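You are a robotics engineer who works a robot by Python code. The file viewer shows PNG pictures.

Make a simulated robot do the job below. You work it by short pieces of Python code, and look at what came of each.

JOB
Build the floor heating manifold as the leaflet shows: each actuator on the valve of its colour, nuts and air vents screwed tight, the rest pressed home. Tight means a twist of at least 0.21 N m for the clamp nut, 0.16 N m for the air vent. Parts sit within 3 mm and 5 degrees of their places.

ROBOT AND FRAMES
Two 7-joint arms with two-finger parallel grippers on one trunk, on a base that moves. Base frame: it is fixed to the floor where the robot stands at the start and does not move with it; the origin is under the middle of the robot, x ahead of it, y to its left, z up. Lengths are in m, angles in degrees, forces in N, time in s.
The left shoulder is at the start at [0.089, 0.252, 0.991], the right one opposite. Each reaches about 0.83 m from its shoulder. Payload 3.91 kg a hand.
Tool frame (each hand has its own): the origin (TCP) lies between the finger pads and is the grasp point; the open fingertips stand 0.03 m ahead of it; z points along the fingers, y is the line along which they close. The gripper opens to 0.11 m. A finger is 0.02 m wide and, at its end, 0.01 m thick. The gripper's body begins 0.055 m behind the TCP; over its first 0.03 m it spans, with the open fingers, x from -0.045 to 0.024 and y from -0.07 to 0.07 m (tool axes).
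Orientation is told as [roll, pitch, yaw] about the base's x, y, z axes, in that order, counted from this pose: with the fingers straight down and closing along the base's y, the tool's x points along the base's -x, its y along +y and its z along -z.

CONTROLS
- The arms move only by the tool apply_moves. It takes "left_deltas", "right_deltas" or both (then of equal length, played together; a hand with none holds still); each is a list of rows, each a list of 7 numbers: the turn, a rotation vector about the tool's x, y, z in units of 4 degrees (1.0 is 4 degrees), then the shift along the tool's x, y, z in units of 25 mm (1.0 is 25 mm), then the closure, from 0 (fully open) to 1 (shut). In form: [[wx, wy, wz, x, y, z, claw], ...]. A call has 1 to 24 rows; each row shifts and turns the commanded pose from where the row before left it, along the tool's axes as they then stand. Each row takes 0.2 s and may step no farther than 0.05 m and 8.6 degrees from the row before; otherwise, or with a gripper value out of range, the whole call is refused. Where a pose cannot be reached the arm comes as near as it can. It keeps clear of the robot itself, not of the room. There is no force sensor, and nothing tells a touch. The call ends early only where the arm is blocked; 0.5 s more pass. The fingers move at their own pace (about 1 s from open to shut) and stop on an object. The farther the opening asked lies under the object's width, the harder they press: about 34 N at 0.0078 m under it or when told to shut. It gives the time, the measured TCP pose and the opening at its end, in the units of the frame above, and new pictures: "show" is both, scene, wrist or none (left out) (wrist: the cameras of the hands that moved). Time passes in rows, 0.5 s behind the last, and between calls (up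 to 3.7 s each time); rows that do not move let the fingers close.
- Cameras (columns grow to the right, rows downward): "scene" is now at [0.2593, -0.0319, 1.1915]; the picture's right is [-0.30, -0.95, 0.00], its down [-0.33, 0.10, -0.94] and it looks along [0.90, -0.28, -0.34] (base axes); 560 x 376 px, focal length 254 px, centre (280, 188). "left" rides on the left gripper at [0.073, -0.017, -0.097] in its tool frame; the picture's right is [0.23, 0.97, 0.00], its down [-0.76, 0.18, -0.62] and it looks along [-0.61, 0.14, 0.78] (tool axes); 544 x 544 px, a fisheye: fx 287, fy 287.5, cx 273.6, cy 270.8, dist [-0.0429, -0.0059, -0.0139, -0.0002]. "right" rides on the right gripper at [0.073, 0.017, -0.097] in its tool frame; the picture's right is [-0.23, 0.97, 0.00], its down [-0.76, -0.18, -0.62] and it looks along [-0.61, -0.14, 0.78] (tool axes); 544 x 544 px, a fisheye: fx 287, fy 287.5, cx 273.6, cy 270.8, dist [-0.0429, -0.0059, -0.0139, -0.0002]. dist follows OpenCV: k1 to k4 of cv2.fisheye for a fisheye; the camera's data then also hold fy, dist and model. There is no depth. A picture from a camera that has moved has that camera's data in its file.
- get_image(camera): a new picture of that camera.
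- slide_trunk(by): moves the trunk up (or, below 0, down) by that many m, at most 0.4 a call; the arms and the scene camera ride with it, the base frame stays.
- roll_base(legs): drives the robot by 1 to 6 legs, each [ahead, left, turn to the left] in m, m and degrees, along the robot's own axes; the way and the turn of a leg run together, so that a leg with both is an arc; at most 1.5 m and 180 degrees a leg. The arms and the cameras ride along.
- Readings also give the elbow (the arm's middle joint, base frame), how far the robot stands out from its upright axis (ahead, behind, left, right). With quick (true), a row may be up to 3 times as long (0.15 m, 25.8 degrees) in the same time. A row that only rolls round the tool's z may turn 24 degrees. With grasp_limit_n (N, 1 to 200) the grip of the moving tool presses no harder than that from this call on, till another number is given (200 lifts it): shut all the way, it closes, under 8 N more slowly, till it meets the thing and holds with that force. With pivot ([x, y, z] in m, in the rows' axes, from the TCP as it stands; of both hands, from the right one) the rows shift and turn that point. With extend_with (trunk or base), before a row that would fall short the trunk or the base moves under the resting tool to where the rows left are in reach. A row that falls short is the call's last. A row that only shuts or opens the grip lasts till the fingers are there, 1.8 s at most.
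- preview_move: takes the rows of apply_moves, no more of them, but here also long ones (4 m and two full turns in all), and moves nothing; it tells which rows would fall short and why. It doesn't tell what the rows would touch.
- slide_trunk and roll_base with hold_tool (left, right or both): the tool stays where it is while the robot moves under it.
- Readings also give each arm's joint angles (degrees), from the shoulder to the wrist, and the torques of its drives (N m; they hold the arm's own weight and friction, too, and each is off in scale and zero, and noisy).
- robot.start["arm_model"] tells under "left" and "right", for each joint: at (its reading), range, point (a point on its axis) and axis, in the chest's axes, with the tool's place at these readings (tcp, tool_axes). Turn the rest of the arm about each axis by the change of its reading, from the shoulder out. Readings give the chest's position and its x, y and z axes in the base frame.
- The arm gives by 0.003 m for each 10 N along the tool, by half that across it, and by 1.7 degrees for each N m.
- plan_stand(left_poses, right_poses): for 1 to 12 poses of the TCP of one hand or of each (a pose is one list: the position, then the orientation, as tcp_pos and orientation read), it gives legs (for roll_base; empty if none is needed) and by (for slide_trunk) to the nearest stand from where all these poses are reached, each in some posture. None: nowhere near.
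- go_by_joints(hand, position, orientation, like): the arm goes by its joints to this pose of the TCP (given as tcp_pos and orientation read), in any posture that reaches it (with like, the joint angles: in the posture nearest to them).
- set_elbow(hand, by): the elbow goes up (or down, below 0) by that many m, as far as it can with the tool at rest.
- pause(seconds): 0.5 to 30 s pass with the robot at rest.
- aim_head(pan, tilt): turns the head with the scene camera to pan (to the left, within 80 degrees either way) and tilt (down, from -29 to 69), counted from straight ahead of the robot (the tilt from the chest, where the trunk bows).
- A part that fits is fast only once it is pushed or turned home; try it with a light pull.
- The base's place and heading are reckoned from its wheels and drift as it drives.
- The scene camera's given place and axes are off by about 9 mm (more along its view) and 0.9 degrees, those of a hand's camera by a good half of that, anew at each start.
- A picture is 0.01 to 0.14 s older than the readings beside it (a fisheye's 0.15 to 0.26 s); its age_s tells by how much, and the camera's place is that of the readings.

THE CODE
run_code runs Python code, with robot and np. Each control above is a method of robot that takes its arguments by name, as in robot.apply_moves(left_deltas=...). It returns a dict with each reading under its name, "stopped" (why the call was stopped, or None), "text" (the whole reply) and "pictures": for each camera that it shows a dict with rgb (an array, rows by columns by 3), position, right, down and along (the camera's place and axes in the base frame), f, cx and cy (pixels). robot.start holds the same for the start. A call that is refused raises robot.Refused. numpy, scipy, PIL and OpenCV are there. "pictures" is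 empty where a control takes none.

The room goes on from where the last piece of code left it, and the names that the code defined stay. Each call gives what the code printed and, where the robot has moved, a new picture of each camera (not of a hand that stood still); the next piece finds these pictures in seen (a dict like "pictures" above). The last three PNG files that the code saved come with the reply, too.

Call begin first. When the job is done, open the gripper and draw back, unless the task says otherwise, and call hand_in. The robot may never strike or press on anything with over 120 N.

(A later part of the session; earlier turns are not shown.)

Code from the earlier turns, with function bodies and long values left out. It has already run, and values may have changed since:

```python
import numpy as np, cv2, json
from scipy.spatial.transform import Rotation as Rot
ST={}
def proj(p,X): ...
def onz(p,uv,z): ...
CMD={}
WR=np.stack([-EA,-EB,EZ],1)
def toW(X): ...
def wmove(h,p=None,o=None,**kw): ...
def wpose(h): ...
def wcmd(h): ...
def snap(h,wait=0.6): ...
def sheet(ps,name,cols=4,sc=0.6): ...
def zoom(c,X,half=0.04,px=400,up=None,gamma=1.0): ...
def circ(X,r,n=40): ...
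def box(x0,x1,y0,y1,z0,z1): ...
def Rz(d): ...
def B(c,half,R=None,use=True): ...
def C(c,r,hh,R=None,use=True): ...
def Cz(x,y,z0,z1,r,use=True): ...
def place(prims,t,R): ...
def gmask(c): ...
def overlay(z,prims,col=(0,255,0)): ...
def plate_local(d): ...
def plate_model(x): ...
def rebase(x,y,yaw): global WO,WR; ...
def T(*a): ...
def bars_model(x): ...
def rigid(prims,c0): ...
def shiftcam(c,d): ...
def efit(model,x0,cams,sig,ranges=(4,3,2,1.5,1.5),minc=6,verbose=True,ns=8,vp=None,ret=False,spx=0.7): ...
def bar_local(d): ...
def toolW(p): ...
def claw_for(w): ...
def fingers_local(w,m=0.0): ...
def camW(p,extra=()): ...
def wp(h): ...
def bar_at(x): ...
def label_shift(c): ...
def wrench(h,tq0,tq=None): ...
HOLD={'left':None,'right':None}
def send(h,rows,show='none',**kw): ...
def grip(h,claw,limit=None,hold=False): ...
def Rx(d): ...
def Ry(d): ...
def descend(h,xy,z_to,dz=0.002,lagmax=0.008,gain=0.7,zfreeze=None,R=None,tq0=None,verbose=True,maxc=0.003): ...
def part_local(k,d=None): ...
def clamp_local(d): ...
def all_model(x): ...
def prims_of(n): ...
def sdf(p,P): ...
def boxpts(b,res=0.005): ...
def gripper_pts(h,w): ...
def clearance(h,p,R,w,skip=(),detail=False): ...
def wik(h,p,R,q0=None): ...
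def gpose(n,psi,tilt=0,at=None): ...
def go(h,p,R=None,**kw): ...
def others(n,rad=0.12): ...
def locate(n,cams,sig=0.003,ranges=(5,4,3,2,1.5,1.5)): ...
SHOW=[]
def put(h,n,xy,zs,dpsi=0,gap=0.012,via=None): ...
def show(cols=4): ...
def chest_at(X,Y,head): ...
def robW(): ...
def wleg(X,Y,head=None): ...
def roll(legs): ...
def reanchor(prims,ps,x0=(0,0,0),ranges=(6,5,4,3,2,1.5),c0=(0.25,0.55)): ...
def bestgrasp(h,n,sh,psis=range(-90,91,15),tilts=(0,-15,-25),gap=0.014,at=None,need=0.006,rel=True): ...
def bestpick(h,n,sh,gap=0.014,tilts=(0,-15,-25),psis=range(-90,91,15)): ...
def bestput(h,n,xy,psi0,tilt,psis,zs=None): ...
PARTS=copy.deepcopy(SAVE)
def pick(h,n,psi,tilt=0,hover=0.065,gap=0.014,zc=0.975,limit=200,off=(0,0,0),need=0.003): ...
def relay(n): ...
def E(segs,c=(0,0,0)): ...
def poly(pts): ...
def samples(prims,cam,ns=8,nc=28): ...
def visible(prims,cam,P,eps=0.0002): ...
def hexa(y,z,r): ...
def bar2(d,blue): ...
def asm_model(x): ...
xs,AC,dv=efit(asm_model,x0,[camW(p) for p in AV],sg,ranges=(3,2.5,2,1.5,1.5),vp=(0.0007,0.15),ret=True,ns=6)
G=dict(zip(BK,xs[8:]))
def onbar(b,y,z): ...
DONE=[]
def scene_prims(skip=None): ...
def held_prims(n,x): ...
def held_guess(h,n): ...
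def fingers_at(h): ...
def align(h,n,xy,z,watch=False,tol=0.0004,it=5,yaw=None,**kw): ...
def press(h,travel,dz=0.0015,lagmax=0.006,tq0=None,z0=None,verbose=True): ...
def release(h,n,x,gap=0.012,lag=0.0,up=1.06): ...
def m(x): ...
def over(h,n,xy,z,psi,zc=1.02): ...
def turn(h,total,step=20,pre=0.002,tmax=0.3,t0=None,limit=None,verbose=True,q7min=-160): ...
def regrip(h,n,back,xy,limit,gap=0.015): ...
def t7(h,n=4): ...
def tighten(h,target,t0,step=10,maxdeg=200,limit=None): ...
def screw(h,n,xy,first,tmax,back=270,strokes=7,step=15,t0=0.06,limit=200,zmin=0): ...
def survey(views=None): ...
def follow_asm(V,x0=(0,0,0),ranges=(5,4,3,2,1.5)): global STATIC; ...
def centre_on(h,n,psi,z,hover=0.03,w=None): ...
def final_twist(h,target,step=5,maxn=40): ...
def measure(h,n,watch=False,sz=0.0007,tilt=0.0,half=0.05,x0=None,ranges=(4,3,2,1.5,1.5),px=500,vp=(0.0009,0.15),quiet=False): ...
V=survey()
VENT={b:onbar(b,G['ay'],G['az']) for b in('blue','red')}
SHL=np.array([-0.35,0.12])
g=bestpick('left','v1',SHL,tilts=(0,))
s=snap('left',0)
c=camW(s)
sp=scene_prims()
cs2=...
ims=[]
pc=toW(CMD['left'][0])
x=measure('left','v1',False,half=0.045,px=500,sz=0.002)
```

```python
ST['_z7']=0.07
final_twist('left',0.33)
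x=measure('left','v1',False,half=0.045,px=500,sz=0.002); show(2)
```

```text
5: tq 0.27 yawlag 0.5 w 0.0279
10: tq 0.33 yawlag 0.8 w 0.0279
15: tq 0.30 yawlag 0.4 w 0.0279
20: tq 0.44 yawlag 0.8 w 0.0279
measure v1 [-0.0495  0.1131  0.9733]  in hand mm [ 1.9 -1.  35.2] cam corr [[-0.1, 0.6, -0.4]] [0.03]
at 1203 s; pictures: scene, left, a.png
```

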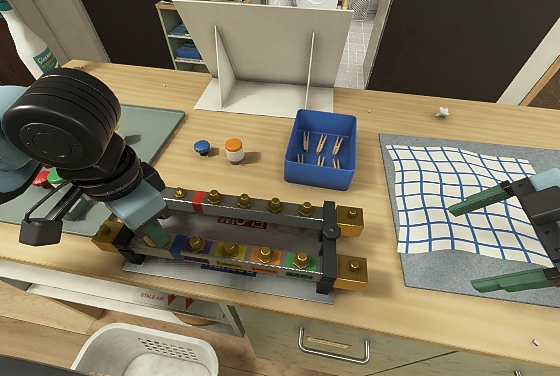

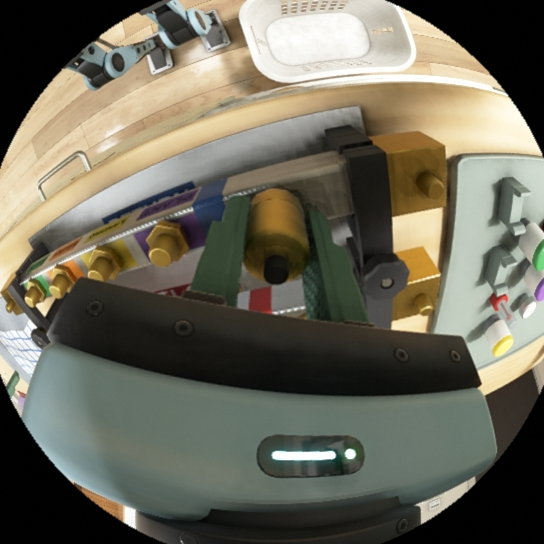

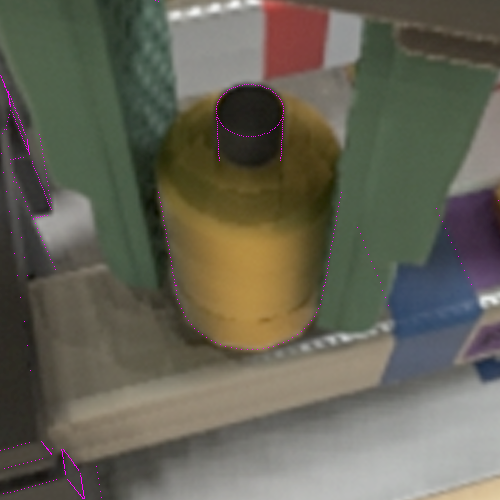

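```python
go('left',toW(CMD['left'][0]),Rz(0.8)@WR.T@CMD['left'][1],n=1)
release('left','v1',np.r_[VENT['blue'][:2],0.972],gap=0.015,up=1.07)
SV=[([0.02,0.14,1.09],[0,0,0]),([0.02,0.0,1.09],[0,0,-15]),([0.02,-0.12,1.09],[0,0,-15])]
V=survey(SV); x=follow_asm(V,ranges=(4,3,2,1.5))
g=bestpick('left','v2',SHL,tilts=(0,)); print(g)
go('left',[0.05,0.30,1.09],[0,0,0])
pick('left','v2',g[0],zc=1.0)
go('left',[0.06,0.30,1.045],step=0.025)
over('left','v2',VENT['red'],0.988,80,zc=1.005)
x=align('left','v2',VENT['red'][:2],0.9865,False,half=0.045,px=400,tol=0.0007,it=3)
d=press('left',x[2]-0.972,dz=0.0015,lagmax=0.003)
x=measure('left','v2',False,half=0.045,px=400); show(3); print(ST['left_joint angles'],ST['left_joint torques'])
```

```text
grip left 0.0427 None
efit n 2637 med px 0.6
efit n 2735 med px 0.4
anchor [-0.0014 -0.0006 -0.0865  0.0001] 
 [[-0.25  0.25 -0.5   0.15  0.17  0.07]
 [ 0.2   0.26 -0.13  0.13 -0.04 -0.06]
 [ 0.05 -0.56  0.74 -0.1   0.12 -0.04]]
robot [-0.4028 -0.1307 -1.2946]
(47, 0, 0.014, array([108.,  71., -90.,  46.,  92., -85.,  24.]))
v2 clearance (np.float64(0.01824566957379698), 'fm3')
locate v2 [0.0713 0.571 ] shift mm [ 0.4 -1.5]
at grasp: off mm [ 0.2 -1.7  0.5]
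grip left 0.0282 None
GRIP CHANGED 0.0282 0.0
t: 1227.1
left_tcp_pos: [1.0524, -0.0145, 1.0457]
left_orientation: [0.3, -0.1, -134.4]
left_gripper_width: 0.0
left_joint angles: [105.9, 72.4, -69.7, 102.5, 90.6, -103.7, 78.2]
left_joint torques: [12.1, 2.04, 9.43, -0.14, 0.05, 0.1, 0.04]
left_elbow: [1.3183, -0.1491, 1.1659]
right_tcp_pos: [1.1331, 0.6539, 1.0299]
right_orientation: [0.1, -35.3, -92.8]
right_gripper_width: 0.11
right_joint angles: [99.6, 70.9, -71.4, 122.1, 112.3, -70.3, -42.3]
right_joint torques: [11.49, 1.93, 7.16, 0.41, 0.14, 0.59, 0.01]
right_elbow: [1.3652, 0.9689, 1.1483]
left joints allow a turn about the tool's z of: [250.0, -90.0]
trunk travel left (down, up): [-0.429, 0.085]
robot x, y, heading: [1.5261, 0.4061, 177.4]
stands out: [0.514, 0.28, 0.63, 0.629]
chest position: [1.4908, 0.4058, 1.178]
chest axes: [[-0.9173, 0.042, -0.3959], [-0.0458, -0.999, 0.0001], [-0.3955, 0.0182, 0.9183]]
head pan, tilt: [10.0, 50.0]
Traceback (most recent call last):
  File "code115", line 9, in <module>
    go('left',[0.06,0.30,1.045],step=0.025)
    ~~^^^^^^^^^^^^^^^^^^^^^^^^^^^^^^^^^^^^^
  File "code71", line 6, in go
    kw.setdefault('quiet',True); return wmove(h,p,R,**kw)
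                                        ~~~~~^^^^^^^^^^^^
  File "code36", line 6, in wmove
    def wmove(h,p=None,o=None,**kw): return move(h,None if p is None else frW(p),None if o is None else RW(o),**kw)
                                            ~~~~^^^^^^^^^^^^^^^^^^^^^^^^^^^^^^^^^^^^^^^^^^^^^^^^^^^^^^^^^^^^^^^^^^^
  File "code26", line 15, in move
    print(r['text']); upd(robot.pause(seconds=0.5)); sync(h); raise RuntimeError('stopped '+str(r['stopped']))
                                                              ^^^^^^^^^^^^^^^^^^^^^^^^^^^^^^^^^^^^^^^^^^^^^^^^
RuntimeError: stopped grip changed
at 1228 s; pictures: scene, left
```

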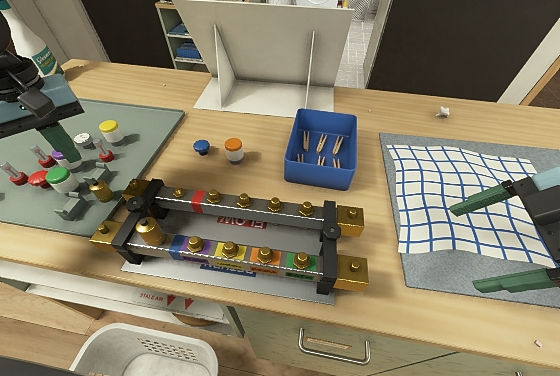

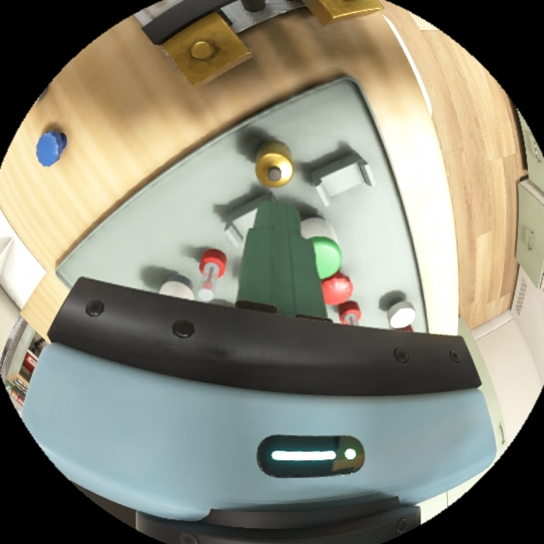

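```python
print(PARTS)
print(HOLD, wpose('left'))
```

```text
{'yel': {'k': 'act', 'p': array([0.2299, 0.3742, 0.903 ])}, 'ora': {'k': 'act', 'p': array([0.2184, 0.0608, 0.8995]), 'rel': array([ 0.0139, -0.0007,  0.0477]), 'Rg': array([[-0.7043, -0.6293,  0.3284],
       [-0.5704,  0.7771,  0.266 ],
       [-0.4226,  0.    , -0.9063]]), 'dz': np.float64(0.04910000000000003), 'held': None}, 'pur': {'k': 'act', 'p': array([0.1275, 0.419 , 0.903 ]), 'rel': array([0.0134, 0.    , 0.0488]), 'Rg': array([[-0.8403,  0.3746,  0.3918],
       [ 0.3395,  0.9272, -0.1583],
       [-0.4226,  0.    , -0.9063]]), 'dz': np.float64(0.049900000000000055), 'held': None}, 'grn': {'k': 'act', 'p': array([0.0637, 0.3818, 0.903 ]), 'rel': array([0.0083, 0.    , 0.0487]), 'Rg': array([[-0.933 ,  0.2588,  0.25  ],
       [ 0.25  ,  0.9659, -0.067 ],
       [-0.2588,  0.    , -0.9659]]), 'dz': np.float64(0.04920000000000002), 'held': None}, 'blue': {'k': 'knob', 'p': array([0.2308, 0.146 , 0.8995]), 'rel': array([0.0107, 0.0003, 0.0372]), 'Rg': array([[-0.8002, -0.4695,  0.3731],
       [-0.4255,  0.8829,  0.1984],
       [-0.4226, -0.    , -0.9063]]), 'dz': np.float64(0.0383), 'held': None}, 'red': {'k': 'knob', 'p': array([0.07 , 0.449, 0.903]), 'rel': array([0.0055, 0.    , 0.0391]), 'Rg': array([[-0.9636, -0.0698,  0.2582],
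       [-0.0674,  0.9976,  0.0181],
       [-0.2588,  0.    , -0.9659]]), 'dz': np.float64(0.03920000000000001), 'held': None}, 'th1': {'k': 'th', 'p': array([0.2022, 0.441 , 0.903 ])}, 'th2': {'k': 'th', 'p': array([0.0094, 0.5383, 0.903 ]), 'rel': array([0.0011, 0.    , 0.0374]), 'Rg': array([[-0.9877, -0.1564,  0.    ],
       [-0.1564,  0.9877,  0.    ],
       [ 0.    ,  0.    , -1.    ]]), 'dz': np.float64(0.03739999999999999), 'held': None}, 'nut1': {'k': 'nut', 'p': array([ 0.    , -0.1659,  0.9745]), 'rel': array([0.001 , 0.    , 0.0339]), 'Rg': array([[-1.,  0.,  0.],
       [ 0.,  1.,  0.],
       [ 0.,  0., -1.]]), 'dz': np.float64(0.03390000000000004), 'held': None}, 'nut2': {'k': 'nut', 'p': array([0.    , 0.1659, 0.9745]), 'rel': array([-0.0017,  0.    ,  0.0346]), 'Rg': array([[-1.,  0.,  0.],
       [ 0.,  1.,  0.],
       [ 0.,  0., -1.]]), 'dz': np.float64(0.034599999999999964), 'held': None}, 'fm1': {'k': 'fm', 'p': array([0.1703, 0.3646, 0.903 ])}, 'fm2': {'k': 'fm', 'p': array([0.1301, 0.4911, 0.903 ]), 'rel': array([0.0046, 0.    , 0.0352]), 'Rg': array([[-0.9391,  0.0349,  0.3418],
       [ 0.0328,  0.9994, -0.0119],
       [-0.342 ,  0.    , -0.9397]]), 'dz': np.float64(0.034700000000000064), 'held': None}, 'fm3': {'k': 'fm', 'p': array([0.0118, 0.6057, 0.903 ]), 'rel': array([0.0001, 0.    , 0.0359]), 'Rg': array([[-0.9998,  0.0175,  0.    ],
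       [ 0.0175,  0.9998,  0.    ],
       [ 0.    ,  0.    , -1.    ]]), 'dz': np.float64(0.03590000000000004), 'held': None}, 'fm4': {'k': 'fm', 'p': array([0.0717, 0.5112, 0.903 ]), 'rel': array([-0.0015,  0.    ,  0.0344]), 'Rg': array([[ 0.0872, -0.9962,  0.    ],
       [-0.9962, -0.0872,  0.    ],
       [ 0.    ,  0.    , -1.    ]]), 'dz': np.float64(0.034399999999999986), 'held': None}, 'v1': {'k': 'vent', 'p': array([-0.0485,  0.112 ,  0.972 ]), 'rel': array([-0.0001,  0.    ,  0.0382]), 'Rg': array([[-1.,  0.,  0.],
       [ 0.,  1.,  0.],
       [ 0.,  0., -1.]]), 'dz': np.float64(0.03820000000000001), 'held': None, 'relv': array([ 0.0019, -0.001 ,  0.0352])}, 'v2': {'k': 'vent', 'p': array([0.0713, 0.571 , 0.903 ]), 'rel': array([-0.0001,  0.    ,  0.0378]), 'Rg': array([[-0.682 , -0.7314,  0.    ],
       [-0.7314,  0.682 ,  0.    ],
       [ 0.    ,  0.    , -1.    ]]), 'dz': np.float64(0.037799999999999945), 'held': 'left'}, 'cl1': {'k': 'clamp', 'p': array([ 0.    , -0.1662,  0.975 ]), 'yaw': np.float64(0.28263797380940375), 'rel': array([-0.0012,  0.    ,  0.0187]), 'Rg': array([[-1.    , -0.0036,  0.    ],
       [-0.0036,  1.    ,  0.    ],
       [ 0.    ,  0.    , -1.    ]]), 'dz': np.float64(0.01869999999999994), 'held': None}, 'cl2': {'k': 'clamp', 'p': array([0.    , 0.1659, 0.975 ]), 'yaw': 0.0, 'rel': array([-0.0005,  0.    ,  0.0195]), 'Rg': array([[-0.9999, -0.0121,  0.    ],
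       [-0.0121,  0.9999,  0.    ],
       [ 0.    ,  0.    , -1.    ]]), 'dz': np.float64(0.019499999999999962), 'held': None}}
{'left': 0.0282, 'right': None} (array([0.0616, 0.3008, 1.0455]), array([ 0.3   ,  0.    , 46.9054]))
at 1228 s; pictures: none, as the robot has not moved
```

```python
grip('left',claw_for(0.05))
PARTS['v2']['held']=None
s=snap('left'); c=camW(s)
s2=snap('right',0); c2=camW(s2)
print(onz(c,(274,165),0.93))
SHOW.clear()
SHOW.append(zoom(c,np.array([0.06,0.295,0.92]),0.09,600,gamma=0.8))
show()
```

```text
grip left 0.0505 None
[0.0603 0.2992 0.93  ]
at 1229 s; pictures: scene, left, a.png
```

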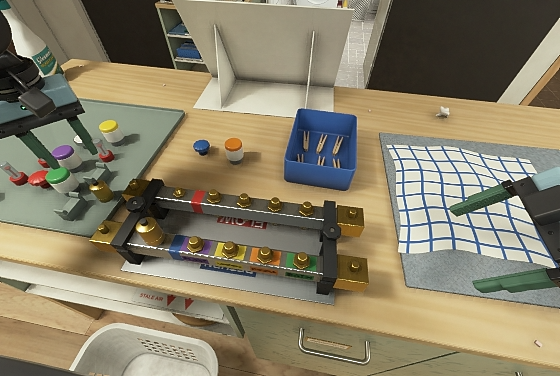

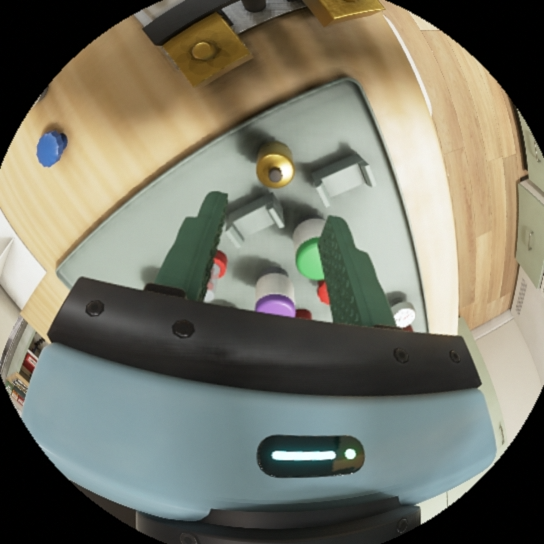

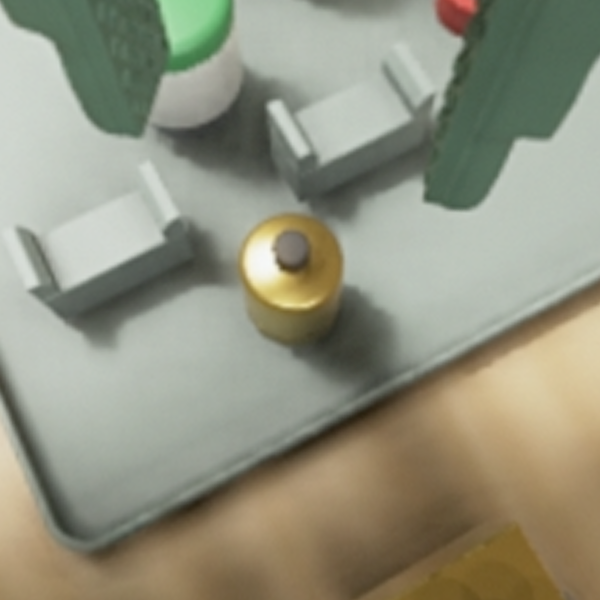

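```python
PARTS['v2']['p']=np.array([0.0603,0.2992,0.903])
x,m=locate('v2',[c]); PARTS['v2']['p'][:2]=x[:2]
SHOW.clear(); SHOW.append(overlay(zoom(c,PARTS['v2']['p']+[0,0,0.02],0.06,500,gamma=0.8),m,(255,0,255))); show()
print(bestpick('left','v2',SHL,tilts=(0,)))
for psi in (0,20,47,70,90):
    p,R=gpose('v2',psi); print(psi,clearance('left',p,R,0.043,['v2'],True))
```

```text
locate v2 [0.0602 0.3   ] shift mm [-0.1  0.8]
(84, 0, 0.0128, array([ 95.,  74., -75., 104.,  85., -89., 114.]))
0 (np.float64(0.0073346648603913565), 'static')
20 (np.float64(-0.002475771959920388), 'static')
47 (np.float64(-0.0016377129697961214), 'static')
70 (np.float64(0.008055191218841505), 'static')
90 (np.float64(0.019519718596775204), 'static')
at 1229 s; pictures: a.png
```

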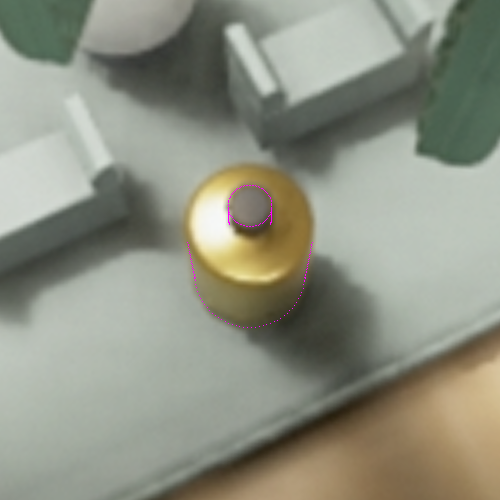

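```python
SHOW.clear()
pick('left','v2',85,zc=0.96)
print(wpose('left'),ST['left_joint angles'],HOLD)
s=snap('left'); SHOW.append(zoom(camW(s),wpose('left')[0]-[0,0,0.02],0.05,400,gamma=0.8)); show()
```

```text
v2 clearance (np.float64(0.017858423748812538), 'static')
locate v2 [0.0598 0.3003] shift mm [-0.4  0.3]
at grasp: off mm [0.7 0.3 1.5]
grip left 0.0279 None
(array([0.0583, 0.3009, 0.9991]), array([-0.2   ,  0.1   , 85.1054])) [101.8, 73.9, -73.1, 104.1, 88.3, -96.3, 116.0] {'left': 0.0279, 'right': None}
at 1238 s; pictures: scene, left, a.png
```

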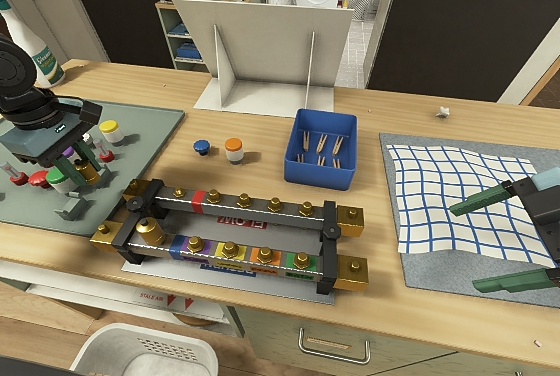

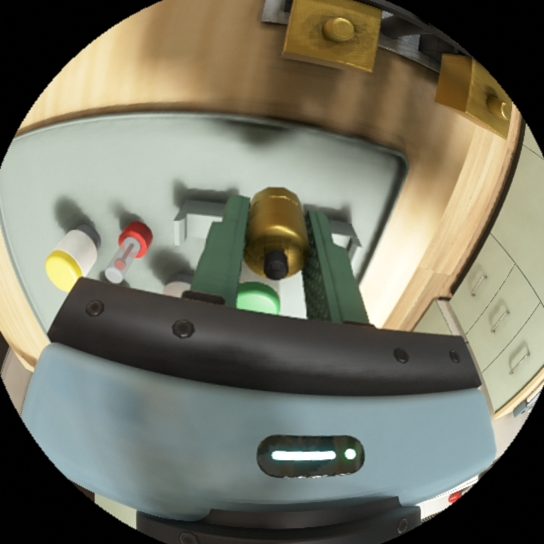

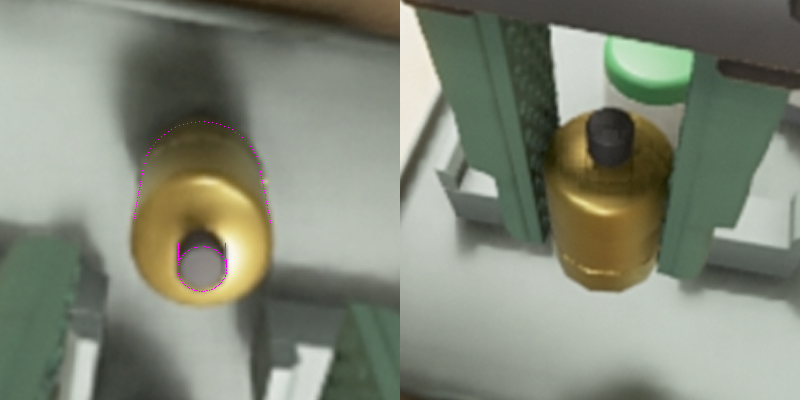

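```python
SHOW.clear()
pc=toW(CMD['left'][0])
go('left',[0.06,0.30,1.036],step=0.015)
go('left',[0.052,0.112,1.036],step=0.015)
over('left','v2',VENT['red'],0.988,80,zc=0.997)
x=align('left','v2',VENT['red'][:2],0.9865,tol=0.0007,it=3)
print(ST['left_joint angles'],ST['left_joint torques'])
show()
```

```text
measure v2 [0.0458 0.1099 0.9878]  in hand mm [ 0.9  0.4 37.9] cam corr [[-1.4, -0.7, -1.5]] [-0.05]
  error mm [ 2.16  2.63 -1.34] yaw 0
measure v2 [0.0478 0.1142 0.9877]  in hand mm [ 0.7  0.3 36.5] cam corr [[-1.6, -0.9, -1.9]] [-0.11]
  error mm [ 0.19 -1.7  -1.19] yaw 0
measure v2 [0.0481 0.1124 0.9866]  in hand mm [ 2.8 -1.  35.6] cam corr [[-2.2, 0.4, -3.3]] [-0.01]
  error mm [-0.13  0.15 -0.07] yaw 0
[106.3, 53.1, -73.6, 114.8, 90.6, -101.5, 142.7] [15.05, 1.23, 9.37, 0.22, -0.07, 0.06, 0.04]
at 1246 s; pictures: scene, left, a.png
```

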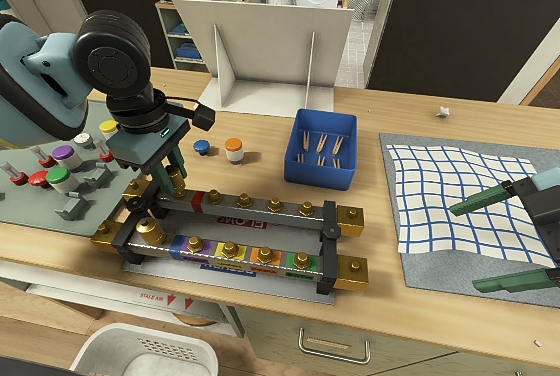

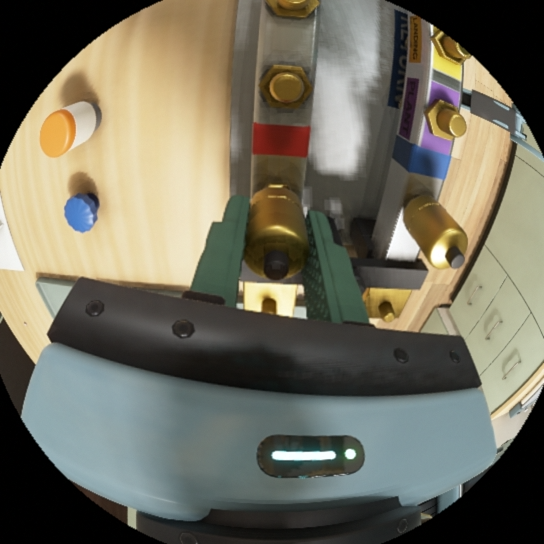

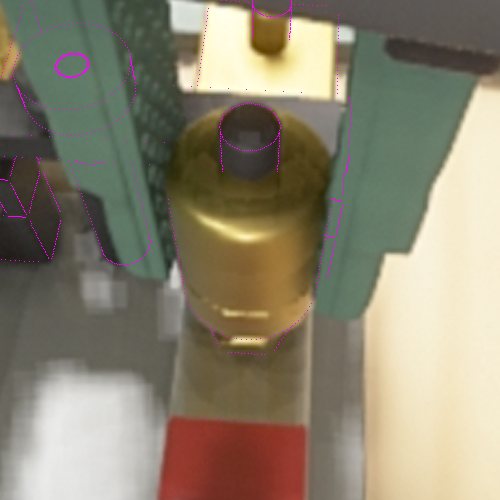

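```python
SHOW.clear()
x=measure('left','v2',True,half=0.04)
print(VENT['red'],wpose('left'),wcmd('left'))
x=measure('left','v2',False,half=0.1,px=500)
show()
```

```text
measure v2 [0.0481 0.1126 0.9865]  in hand mm [ 2.6 -1.  35.7] cam corr [[-2.2, 0.3, -3.3], [0.7, -1.1, 0.2]] [-0.03  0.07]
[0.048  0.1125 0.9834] (array([0.0496, 0.1145, 1.0252]), array([-0.2   ,  0.    , 80.1054])) (array([0.0504, 0.1139, 1.0248]), array([ 0.,  0., 80.]))
measure v2 [0.0481 0.1127 0.9864]  in hand mm [ 2.5 -0.8 35.8] cam corr [[-2.2, 0.4, -3.3]] [-0.02]
at 1247 s; pictures: scene, a.png
```

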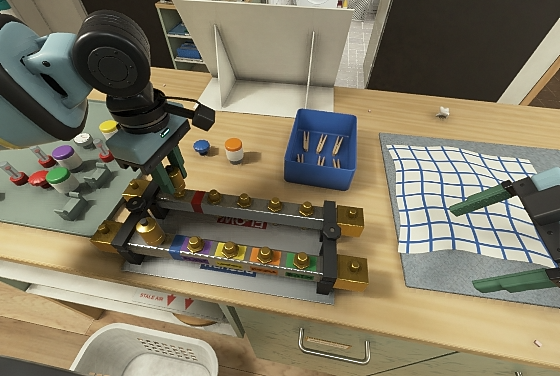

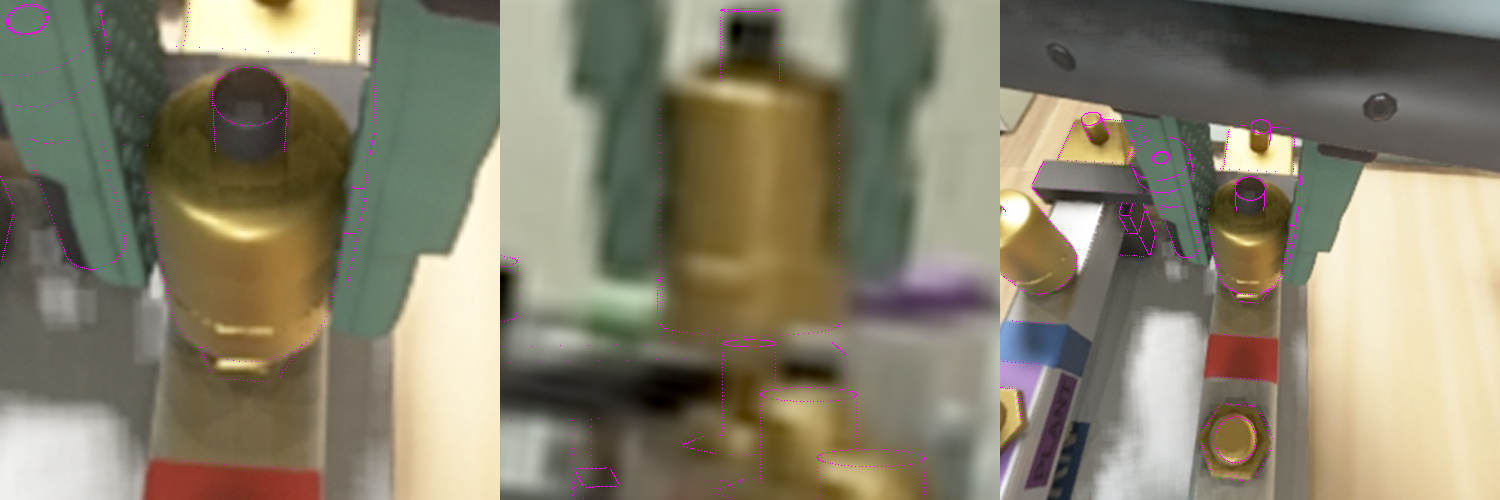

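```python
SHOW.clear()
pc=toW(CMD['left'][0]); go('left',pc+[0,-0.0006,0],n=1)
d,lag=press('left',0.0865*0+0.9865-0.972,dz=0.0015,lagmax=0.003)
print(wpose('left'),wcmd('left'))
x=measure('left','v2',True,half=0.04); show()
```

```text
down 1.9 lag -0.4 dxy [ 0.7 -2.3] F [ 0.  0. -1.]
down 3.5 lag -0.5 dxy [ 0.6 -2.2] F [ 0.  0. -1.]
down 4.3 lag 0.2 dxy [-0.4 -3.2] F [-0.  1. -1.]
down 4.4 lag 1.6 dxy [-0.5 -3.2] F [ 1. -0. -7.]
down 4.4 lag 3.1 dxy [-0.5 -3.2] F [ 1. -1. -9.]
(array([0.0491, 0.1113, 1.0208]), array([-0.3   ,  0.    , 80.1054])) (array([0.0504, 0.1133, 1.0173]), array([ 0.,  0., 80.]))
measure v2 [0.048  0.1117 0.982 ]  in hand mm [-0.9 -0.3 35.6] cam corr [[-1.8, -0.6, -3.3], [0.6, -1.4, 0.4]] [-0.01  0.05]
at 1250 s; pictures: scene, left, a.png
```

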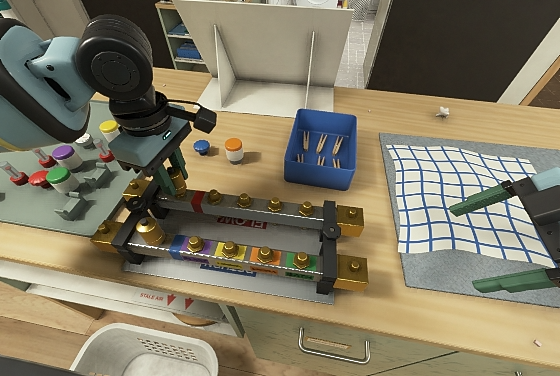

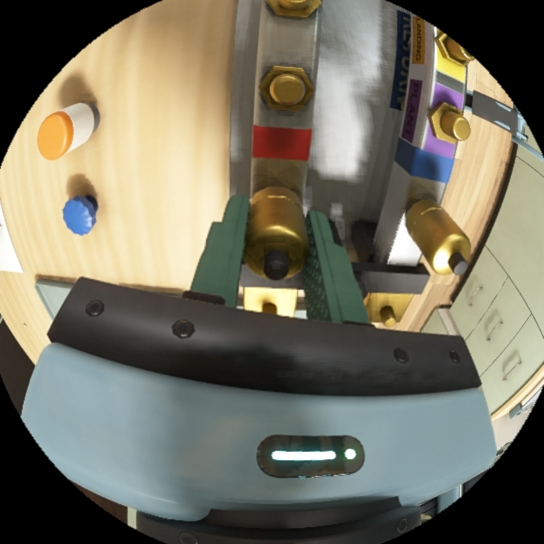

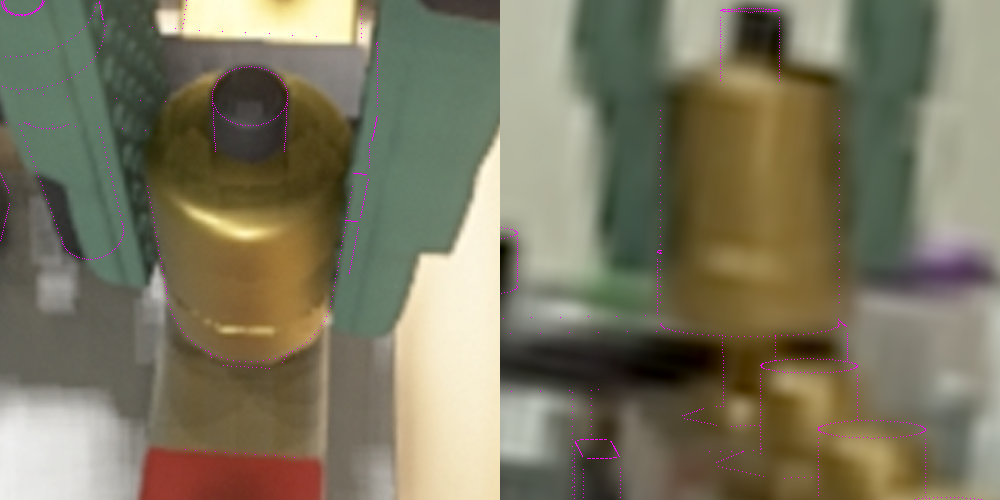

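```python
SHOW.clear()
pc=toW(CMD['left'][0]); go('left',pc+[0,0,0.0025],n=1)
print(wpose('right'),wcmd('right'),PARTS['v2']['rel'],PARTS['v2']['dz'])
go('right',[0.0,-0.33,1.06],[0,-35,90],step=0.025)
go('right',[0.115,-0.13,1.06],[0,-35,105],step=0.025)
go('right',[0.115,-0.13,1.03],[0,-35,105],step=0.025)
x=measure('left','v2',True,half=0.04)
c=camW(snap('right',0)); print(c['position']); SHOW.append(zoom(c,np.array([0.048,0.1125,0.985]),0.04,500,gamma=0.7)); show()
```

```text
(array([-0.0044, -0.3696,  1.0297]), array([  0.2   , -35.3   ,  88.5054])) (array([-0.005 , -0.3691,  1.03  ]), array([  0.    , -35.    ,  88.6954])) [0.0005 0.     0.0393] 0.0393
measure v2 [0.0492 0.1061 0.9829]  in hand mm [ 4.  -2.2 35. ] cam corr [[-1.8, -0.7, -3.0], [0.4, 1.0, -1.4]] [-0.01  0.03]
[ 0.1258 -0.2585  1.0658]
at 1255 s; pictures: scene, right, a.png
```

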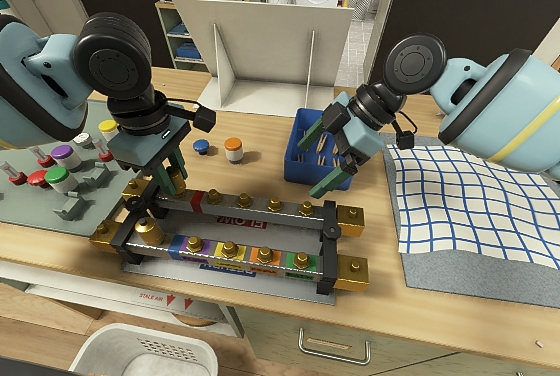

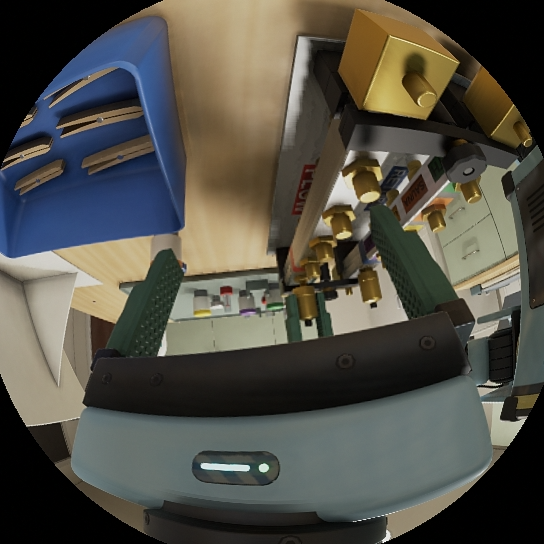

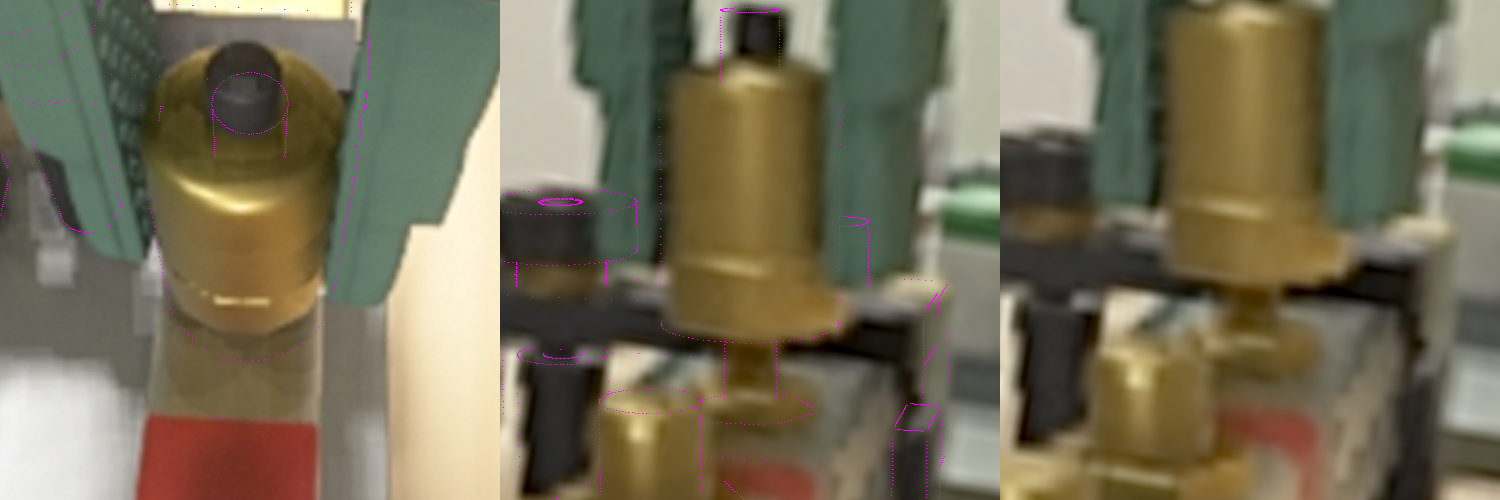

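```python
SHOW.clear()
print(wpose('left'),wcmd('left'))
pc=toW(CMD['left'][0]); go('left',pc+[0,0,0.005],n=2,hold=1)
print(wpose('left'),wcmd('left'))
x=measure('left','v2',True,half=0.04,ranges=(3,2,1.5,1.5))
x=measure('left','v2',False,half=0.04,ranges=(3,2,1.5,1.5))
show()
```

```text
(array([0.0492, 0.111 , 1.0208]), array([-0.3   ,  0.1   , 80.1054])) (array([0.0504, 0.1133, 1.0198]), array([ 0.,  0., 80.]))
(array([0.0502, 0.1119, 1.0237]), array([-0.2   ,  0.    , 80.1054])) (array([0.0504, 0.1133, 1.0248]), array([ 0.,  0., 80.]))
measure v2 [0.0487 0.1121 0.9865]  in hand mm [ 0.   0.8 36.4] cam corr [[-0.5, -0.3, -1.2], [0.3, 0.8, -1.1]] [0.12 0.03]
measure v2 [0.049  0.112  0.9854]  in hand mm [ 0.1  0.5 37.5] cam corr [[-0.6, -0.3, -1.1]] [0.1]
at 1257 s; pictures: scene, left, a.png
```

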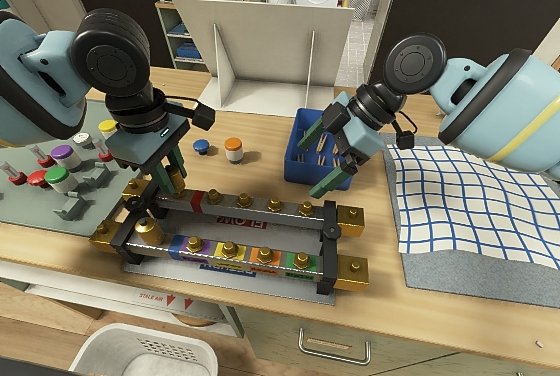

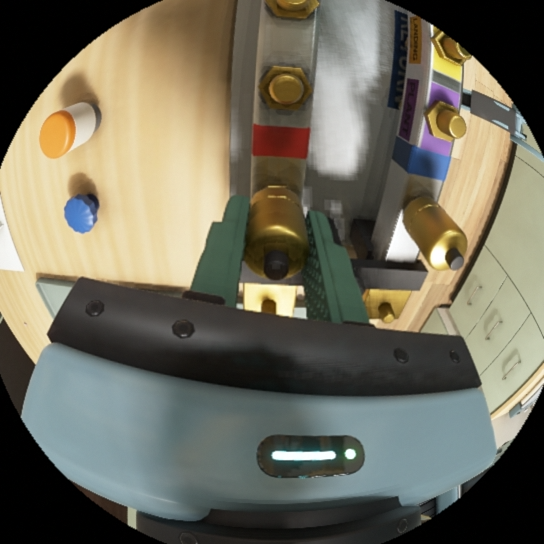

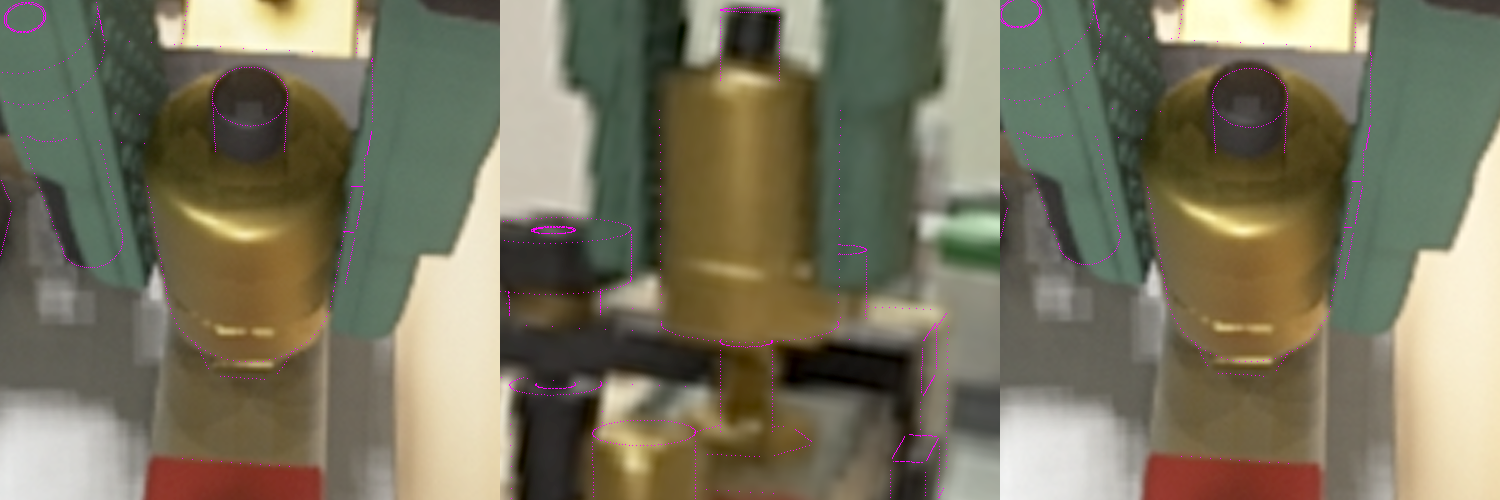

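```python
SHOW.clear()
def press2(h,xy,travel,dz=0.0015,lagmax=0.003,gain=0.5,verbose=True):
    pc=toW(CMD[h][0]); p0=wpose(h)[0]; tq0=list(ST[h+'_joint torques']); z_c=pc[2]; log=[]; c0=pc[:2].copy()
    while z_c-pc[2]<travel+lagmax-1e-6:
        pm=wpose(h)[0]; pc[:2]=c0+np.clip(pc[:2]+gain*(np.array(xy)-pm[:2])-c0,-0.003,0.003)
        pc[2]-=dz; wmove(h,pc,n=1,quiet=True); pm=wpose(h)[0]; down=p0[2]-pm[2]; lag=(z_c-pc[2])-down
        log.append('z %.4f down %.1f lag %.1f exy %s F %s'%(pm[2],down*1000,lag*1000,((pm[:2]-xy)*1000).round(1),wrench(h,tq0).round(0)))
        if lag>lagmax: break
    if verbose: print('\n'.join(log))
    return down,lag
hxy=wpose('left')[0][:2]+np.array([0.048-0.0488,0.1125-0.1120])
pc=toW(CMD['left'][0]); go('left',pc+[-0.0008,0.0015,0.002],n=1,hold=1); print(wpose('left')[0],hxy)
press2('left',hxy,0.016,dz=0.0012,lagmax=0.004)
x=measure('left','v2',True,half=0.04,ranges=(3,2,1.5,1.5)); show()
```

```text
[0.049  0.1137 1.0274] [0.0493 0.1127]
z 1.0256 down 1.8 lag -0.6 exy [0.6 0.1] F [ 1. -0. -1.]
z 1.0256 down 1.8 lag 0.6 exy [-0.2 -0.1] F [ 1. -1. -1.]
z 1.0255 down 1.9 lag 1.7 exy [-0.2 -0.1] F [ 1. -0. -2.]
z 1.0213 down 6.1 lag -1.3 exy [1.7 2.1] F [ 0. -0. -1.]
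z 1.0219 down 5.5 lag 0.5 exy [-0.6 -0.9] F [ 1. -0. -2.]
z 1.0218 down 5.6 lag 1.6 exy [-0.7 -0.8] F [ 1. -0. -1.]
z 1.0173 down 10.1 lag -1.7 exy [-0.8  1.5] F [ 0. -0. -1.]
z 1.0182 down 9.2 lag 0.4 exy [-0.2  0.4] F [ 2. -1. -1.]
z 1.0169 down 10.5 lag 0.3 exy [-0.7  0.3] F [ 3. -2. -2.]
z 1.0169 down 10.5 lag 1.5 exy [-0.7  0.3] F [ 5. -2. -4.]
z 1.0169 down 10.5 lag 2.7 exy [-0.7  0.3] F [ 5. -3. -7.]
z 1.0169 down 10.5 lag 3.9 exy [-0.7  0.3] F [  6.  -3. -10.]
z 1.0169 down 10.5 lag 5.1 exy [-0.6  0.3] F [  8.  -6. -14.]
measure v2 [0.048  0.1124 0.9785]  in hand mm [ 1.2 -2.  37.5] cam corr [[-2.1, 0.8, -1.0], [1.4, 2.3, -1.9]] [ 0.14 -0.  ]
at 1265 s; pictures: scene, left, a.png
```

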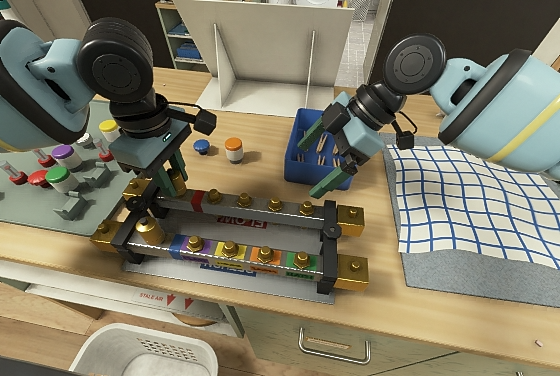

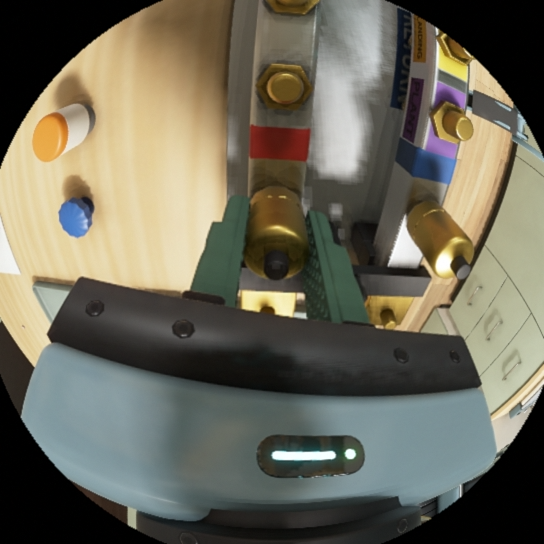

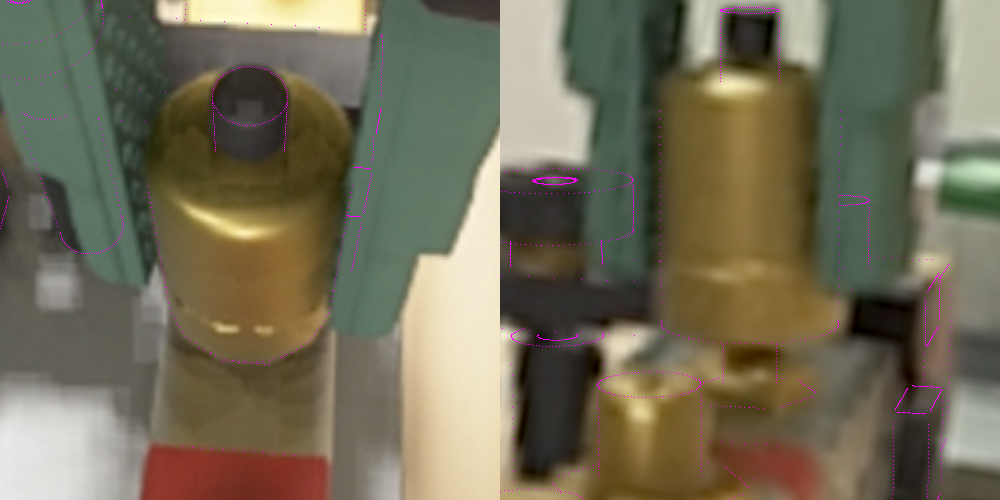

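```python
SHOW.clear()
pm=wpose('left')[0]; xy=np.array([0.0486,0.1128])
go('left',[xy[0],xy[1],pm[2]-0.002],n=1); print(wpose('left'),ST['left_joint angles'],ST['left_joint torques'])
tot,tq=screw('left','v2',xy,285,0.17,strokes=7,t0=0.07)
print(wpose('left'),ST['left_joint angles'])
```

```text
(array([0.0485, 0.113 , 1.0169]), array([-0.2   ,  0.    , 80.1054])) [106.8, 53.4, -75.0, 115.3, 90.3, -100.3, 142.9] [13.67, 0.2, 8.88, 0.82, 0.22, 0.45, 0.11]
stroke 0 turned 285 z 1.0169 -> 1.0137 tq 0.08 w 0.0279
grip left 0.0429 None
regrip at [0.0489 0.1123 1.0133] [-0.2 -0.1 65.6] cmd yaw [ 0.  0. 65.] q7 128.4 t7 0.03
grip left 0.0281 None
stroke 1 turned 555 z 1.0132 -> 1.0130 tq 0.06 w 0.0281
grip left 0.0428 None
regrip at [0.0488 0.1113 1.0119] [-0.4  0.2 65.5] cmd yaw [ 0.  0. 65.] q7 128.1 t7 0.04
grip left 0.0279 None
stroke 2 turned 825 z 1.0121 -> 1.0118 tq 0.05 w 0.0279
grip left 0.0429 None
regrip at [0.0487 0.1128 1.0116] [-0.1 -0.3 65.5] cmd yaw [ 0.  0. 65.] q7 128.2 t7 0.03
grip left 0.028 None
stroke 3 turned 1095 z 1.0114 -> 1.0103 tq 0.06 w 0.0278
grip left 0.0429 None
regrip at [0.0486 0.1102 1.01  ] [-0.1 -0.2 65.4] cmd yaw [ 0.  0. 65.] q7 128.1 t7 0.06
grip left 0.0279 None
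stroke 4 turned 1365 z 1.0101 -> 1.0091 tq 0.11 w 0.0279
grip left 0.0432 None
regrip at [0.0497 0.1115 1.0081] [-0.2 -0.3 65.4] cmd yaw [ 0.  0. 65.] q7 128.3 t7 0.03
grip left 0.028 None
stroke 5 turned 1425 z 1.0081 -> 1.0086 tq 0.21 w 0.028
(array([0.0487, 0.1124, 1.0086]), array([-0.2   , -0.4   ,  5.5054])) [107.0, 53.8, -76.8, 115.6, 89.7, -98.5, 68.1]
at 1346 s; pictures: scene, left
```

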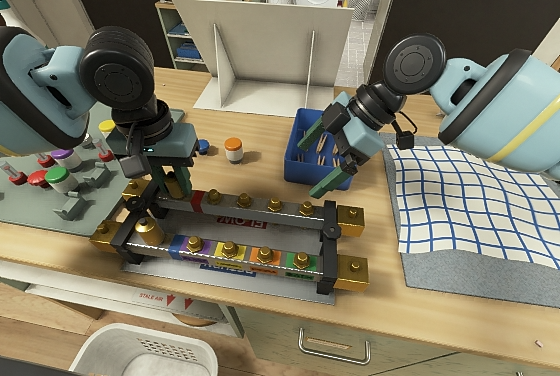

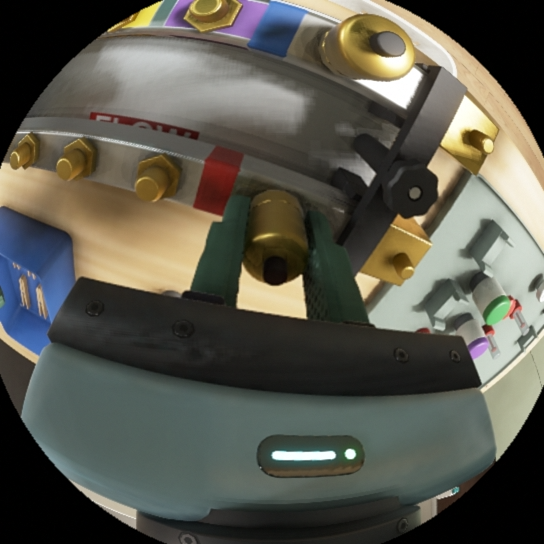

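```python
ST['_z7']=0.07; tq=final_twist('left',0.33)
print(wpose('left'),wcmd('left'),ST['left_joint torques'])
```

```text
5: tq 0.32 yawlag 0.8 w 0.0280
10: tq 0.35 yawlag 0.9 w 0.0280
(array([0.0487, 0.1125, 1.0086]), array([-0.3   , -0.4   , -4.0946])) (array([0.0486, 0.1128, 1.006 ]), array([ 0.,  0., -5.])) [11.21, 0.68, 7.23, 0.22, -0.14, 0.09, -0.28]
at 1347 s; pictures: scene, left
```

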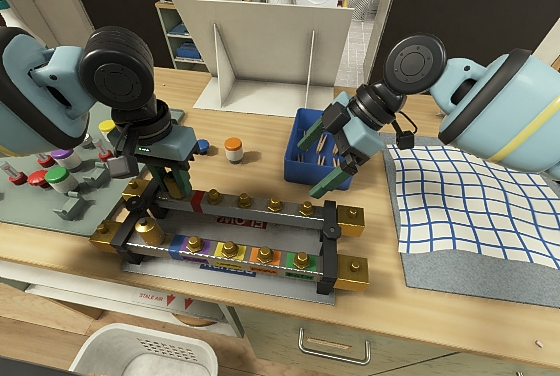

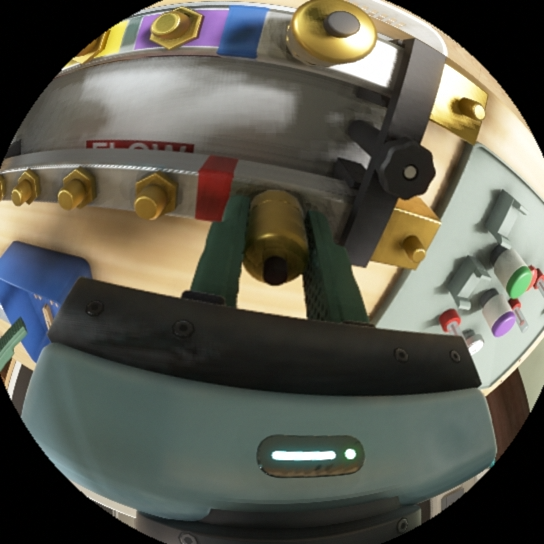

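```python
go('left',toW(CMD['left'][0])+[0,0,0.002],Rz(0.8)@WR.T@CMD['left'][1],n=1)
release('left','v2',np.r_[VENT['red'][:2],0.972],gap=0.015,up=1.09)
print(SV, DONE)
go('right',[0.115,-0.13,1.06],[0,-35,105],step=0.025)
go('right',[0.0,-0.35,1.06],[0,-35,90],step=0.025)
```

```text
grip left 0.0433 None
[([0.02, 0.14, 1.09], [0, 0, 0]), ([0.02, 0.0, 1.09], [0, 0, -15]), ([0.02, -0.12, 1.09], [0, 0, -15])] ['cl1', 'cl2', 'nut2', 'nut1', 'v1', 'v2']
at 1354 s; pictures: scene, right, left
```

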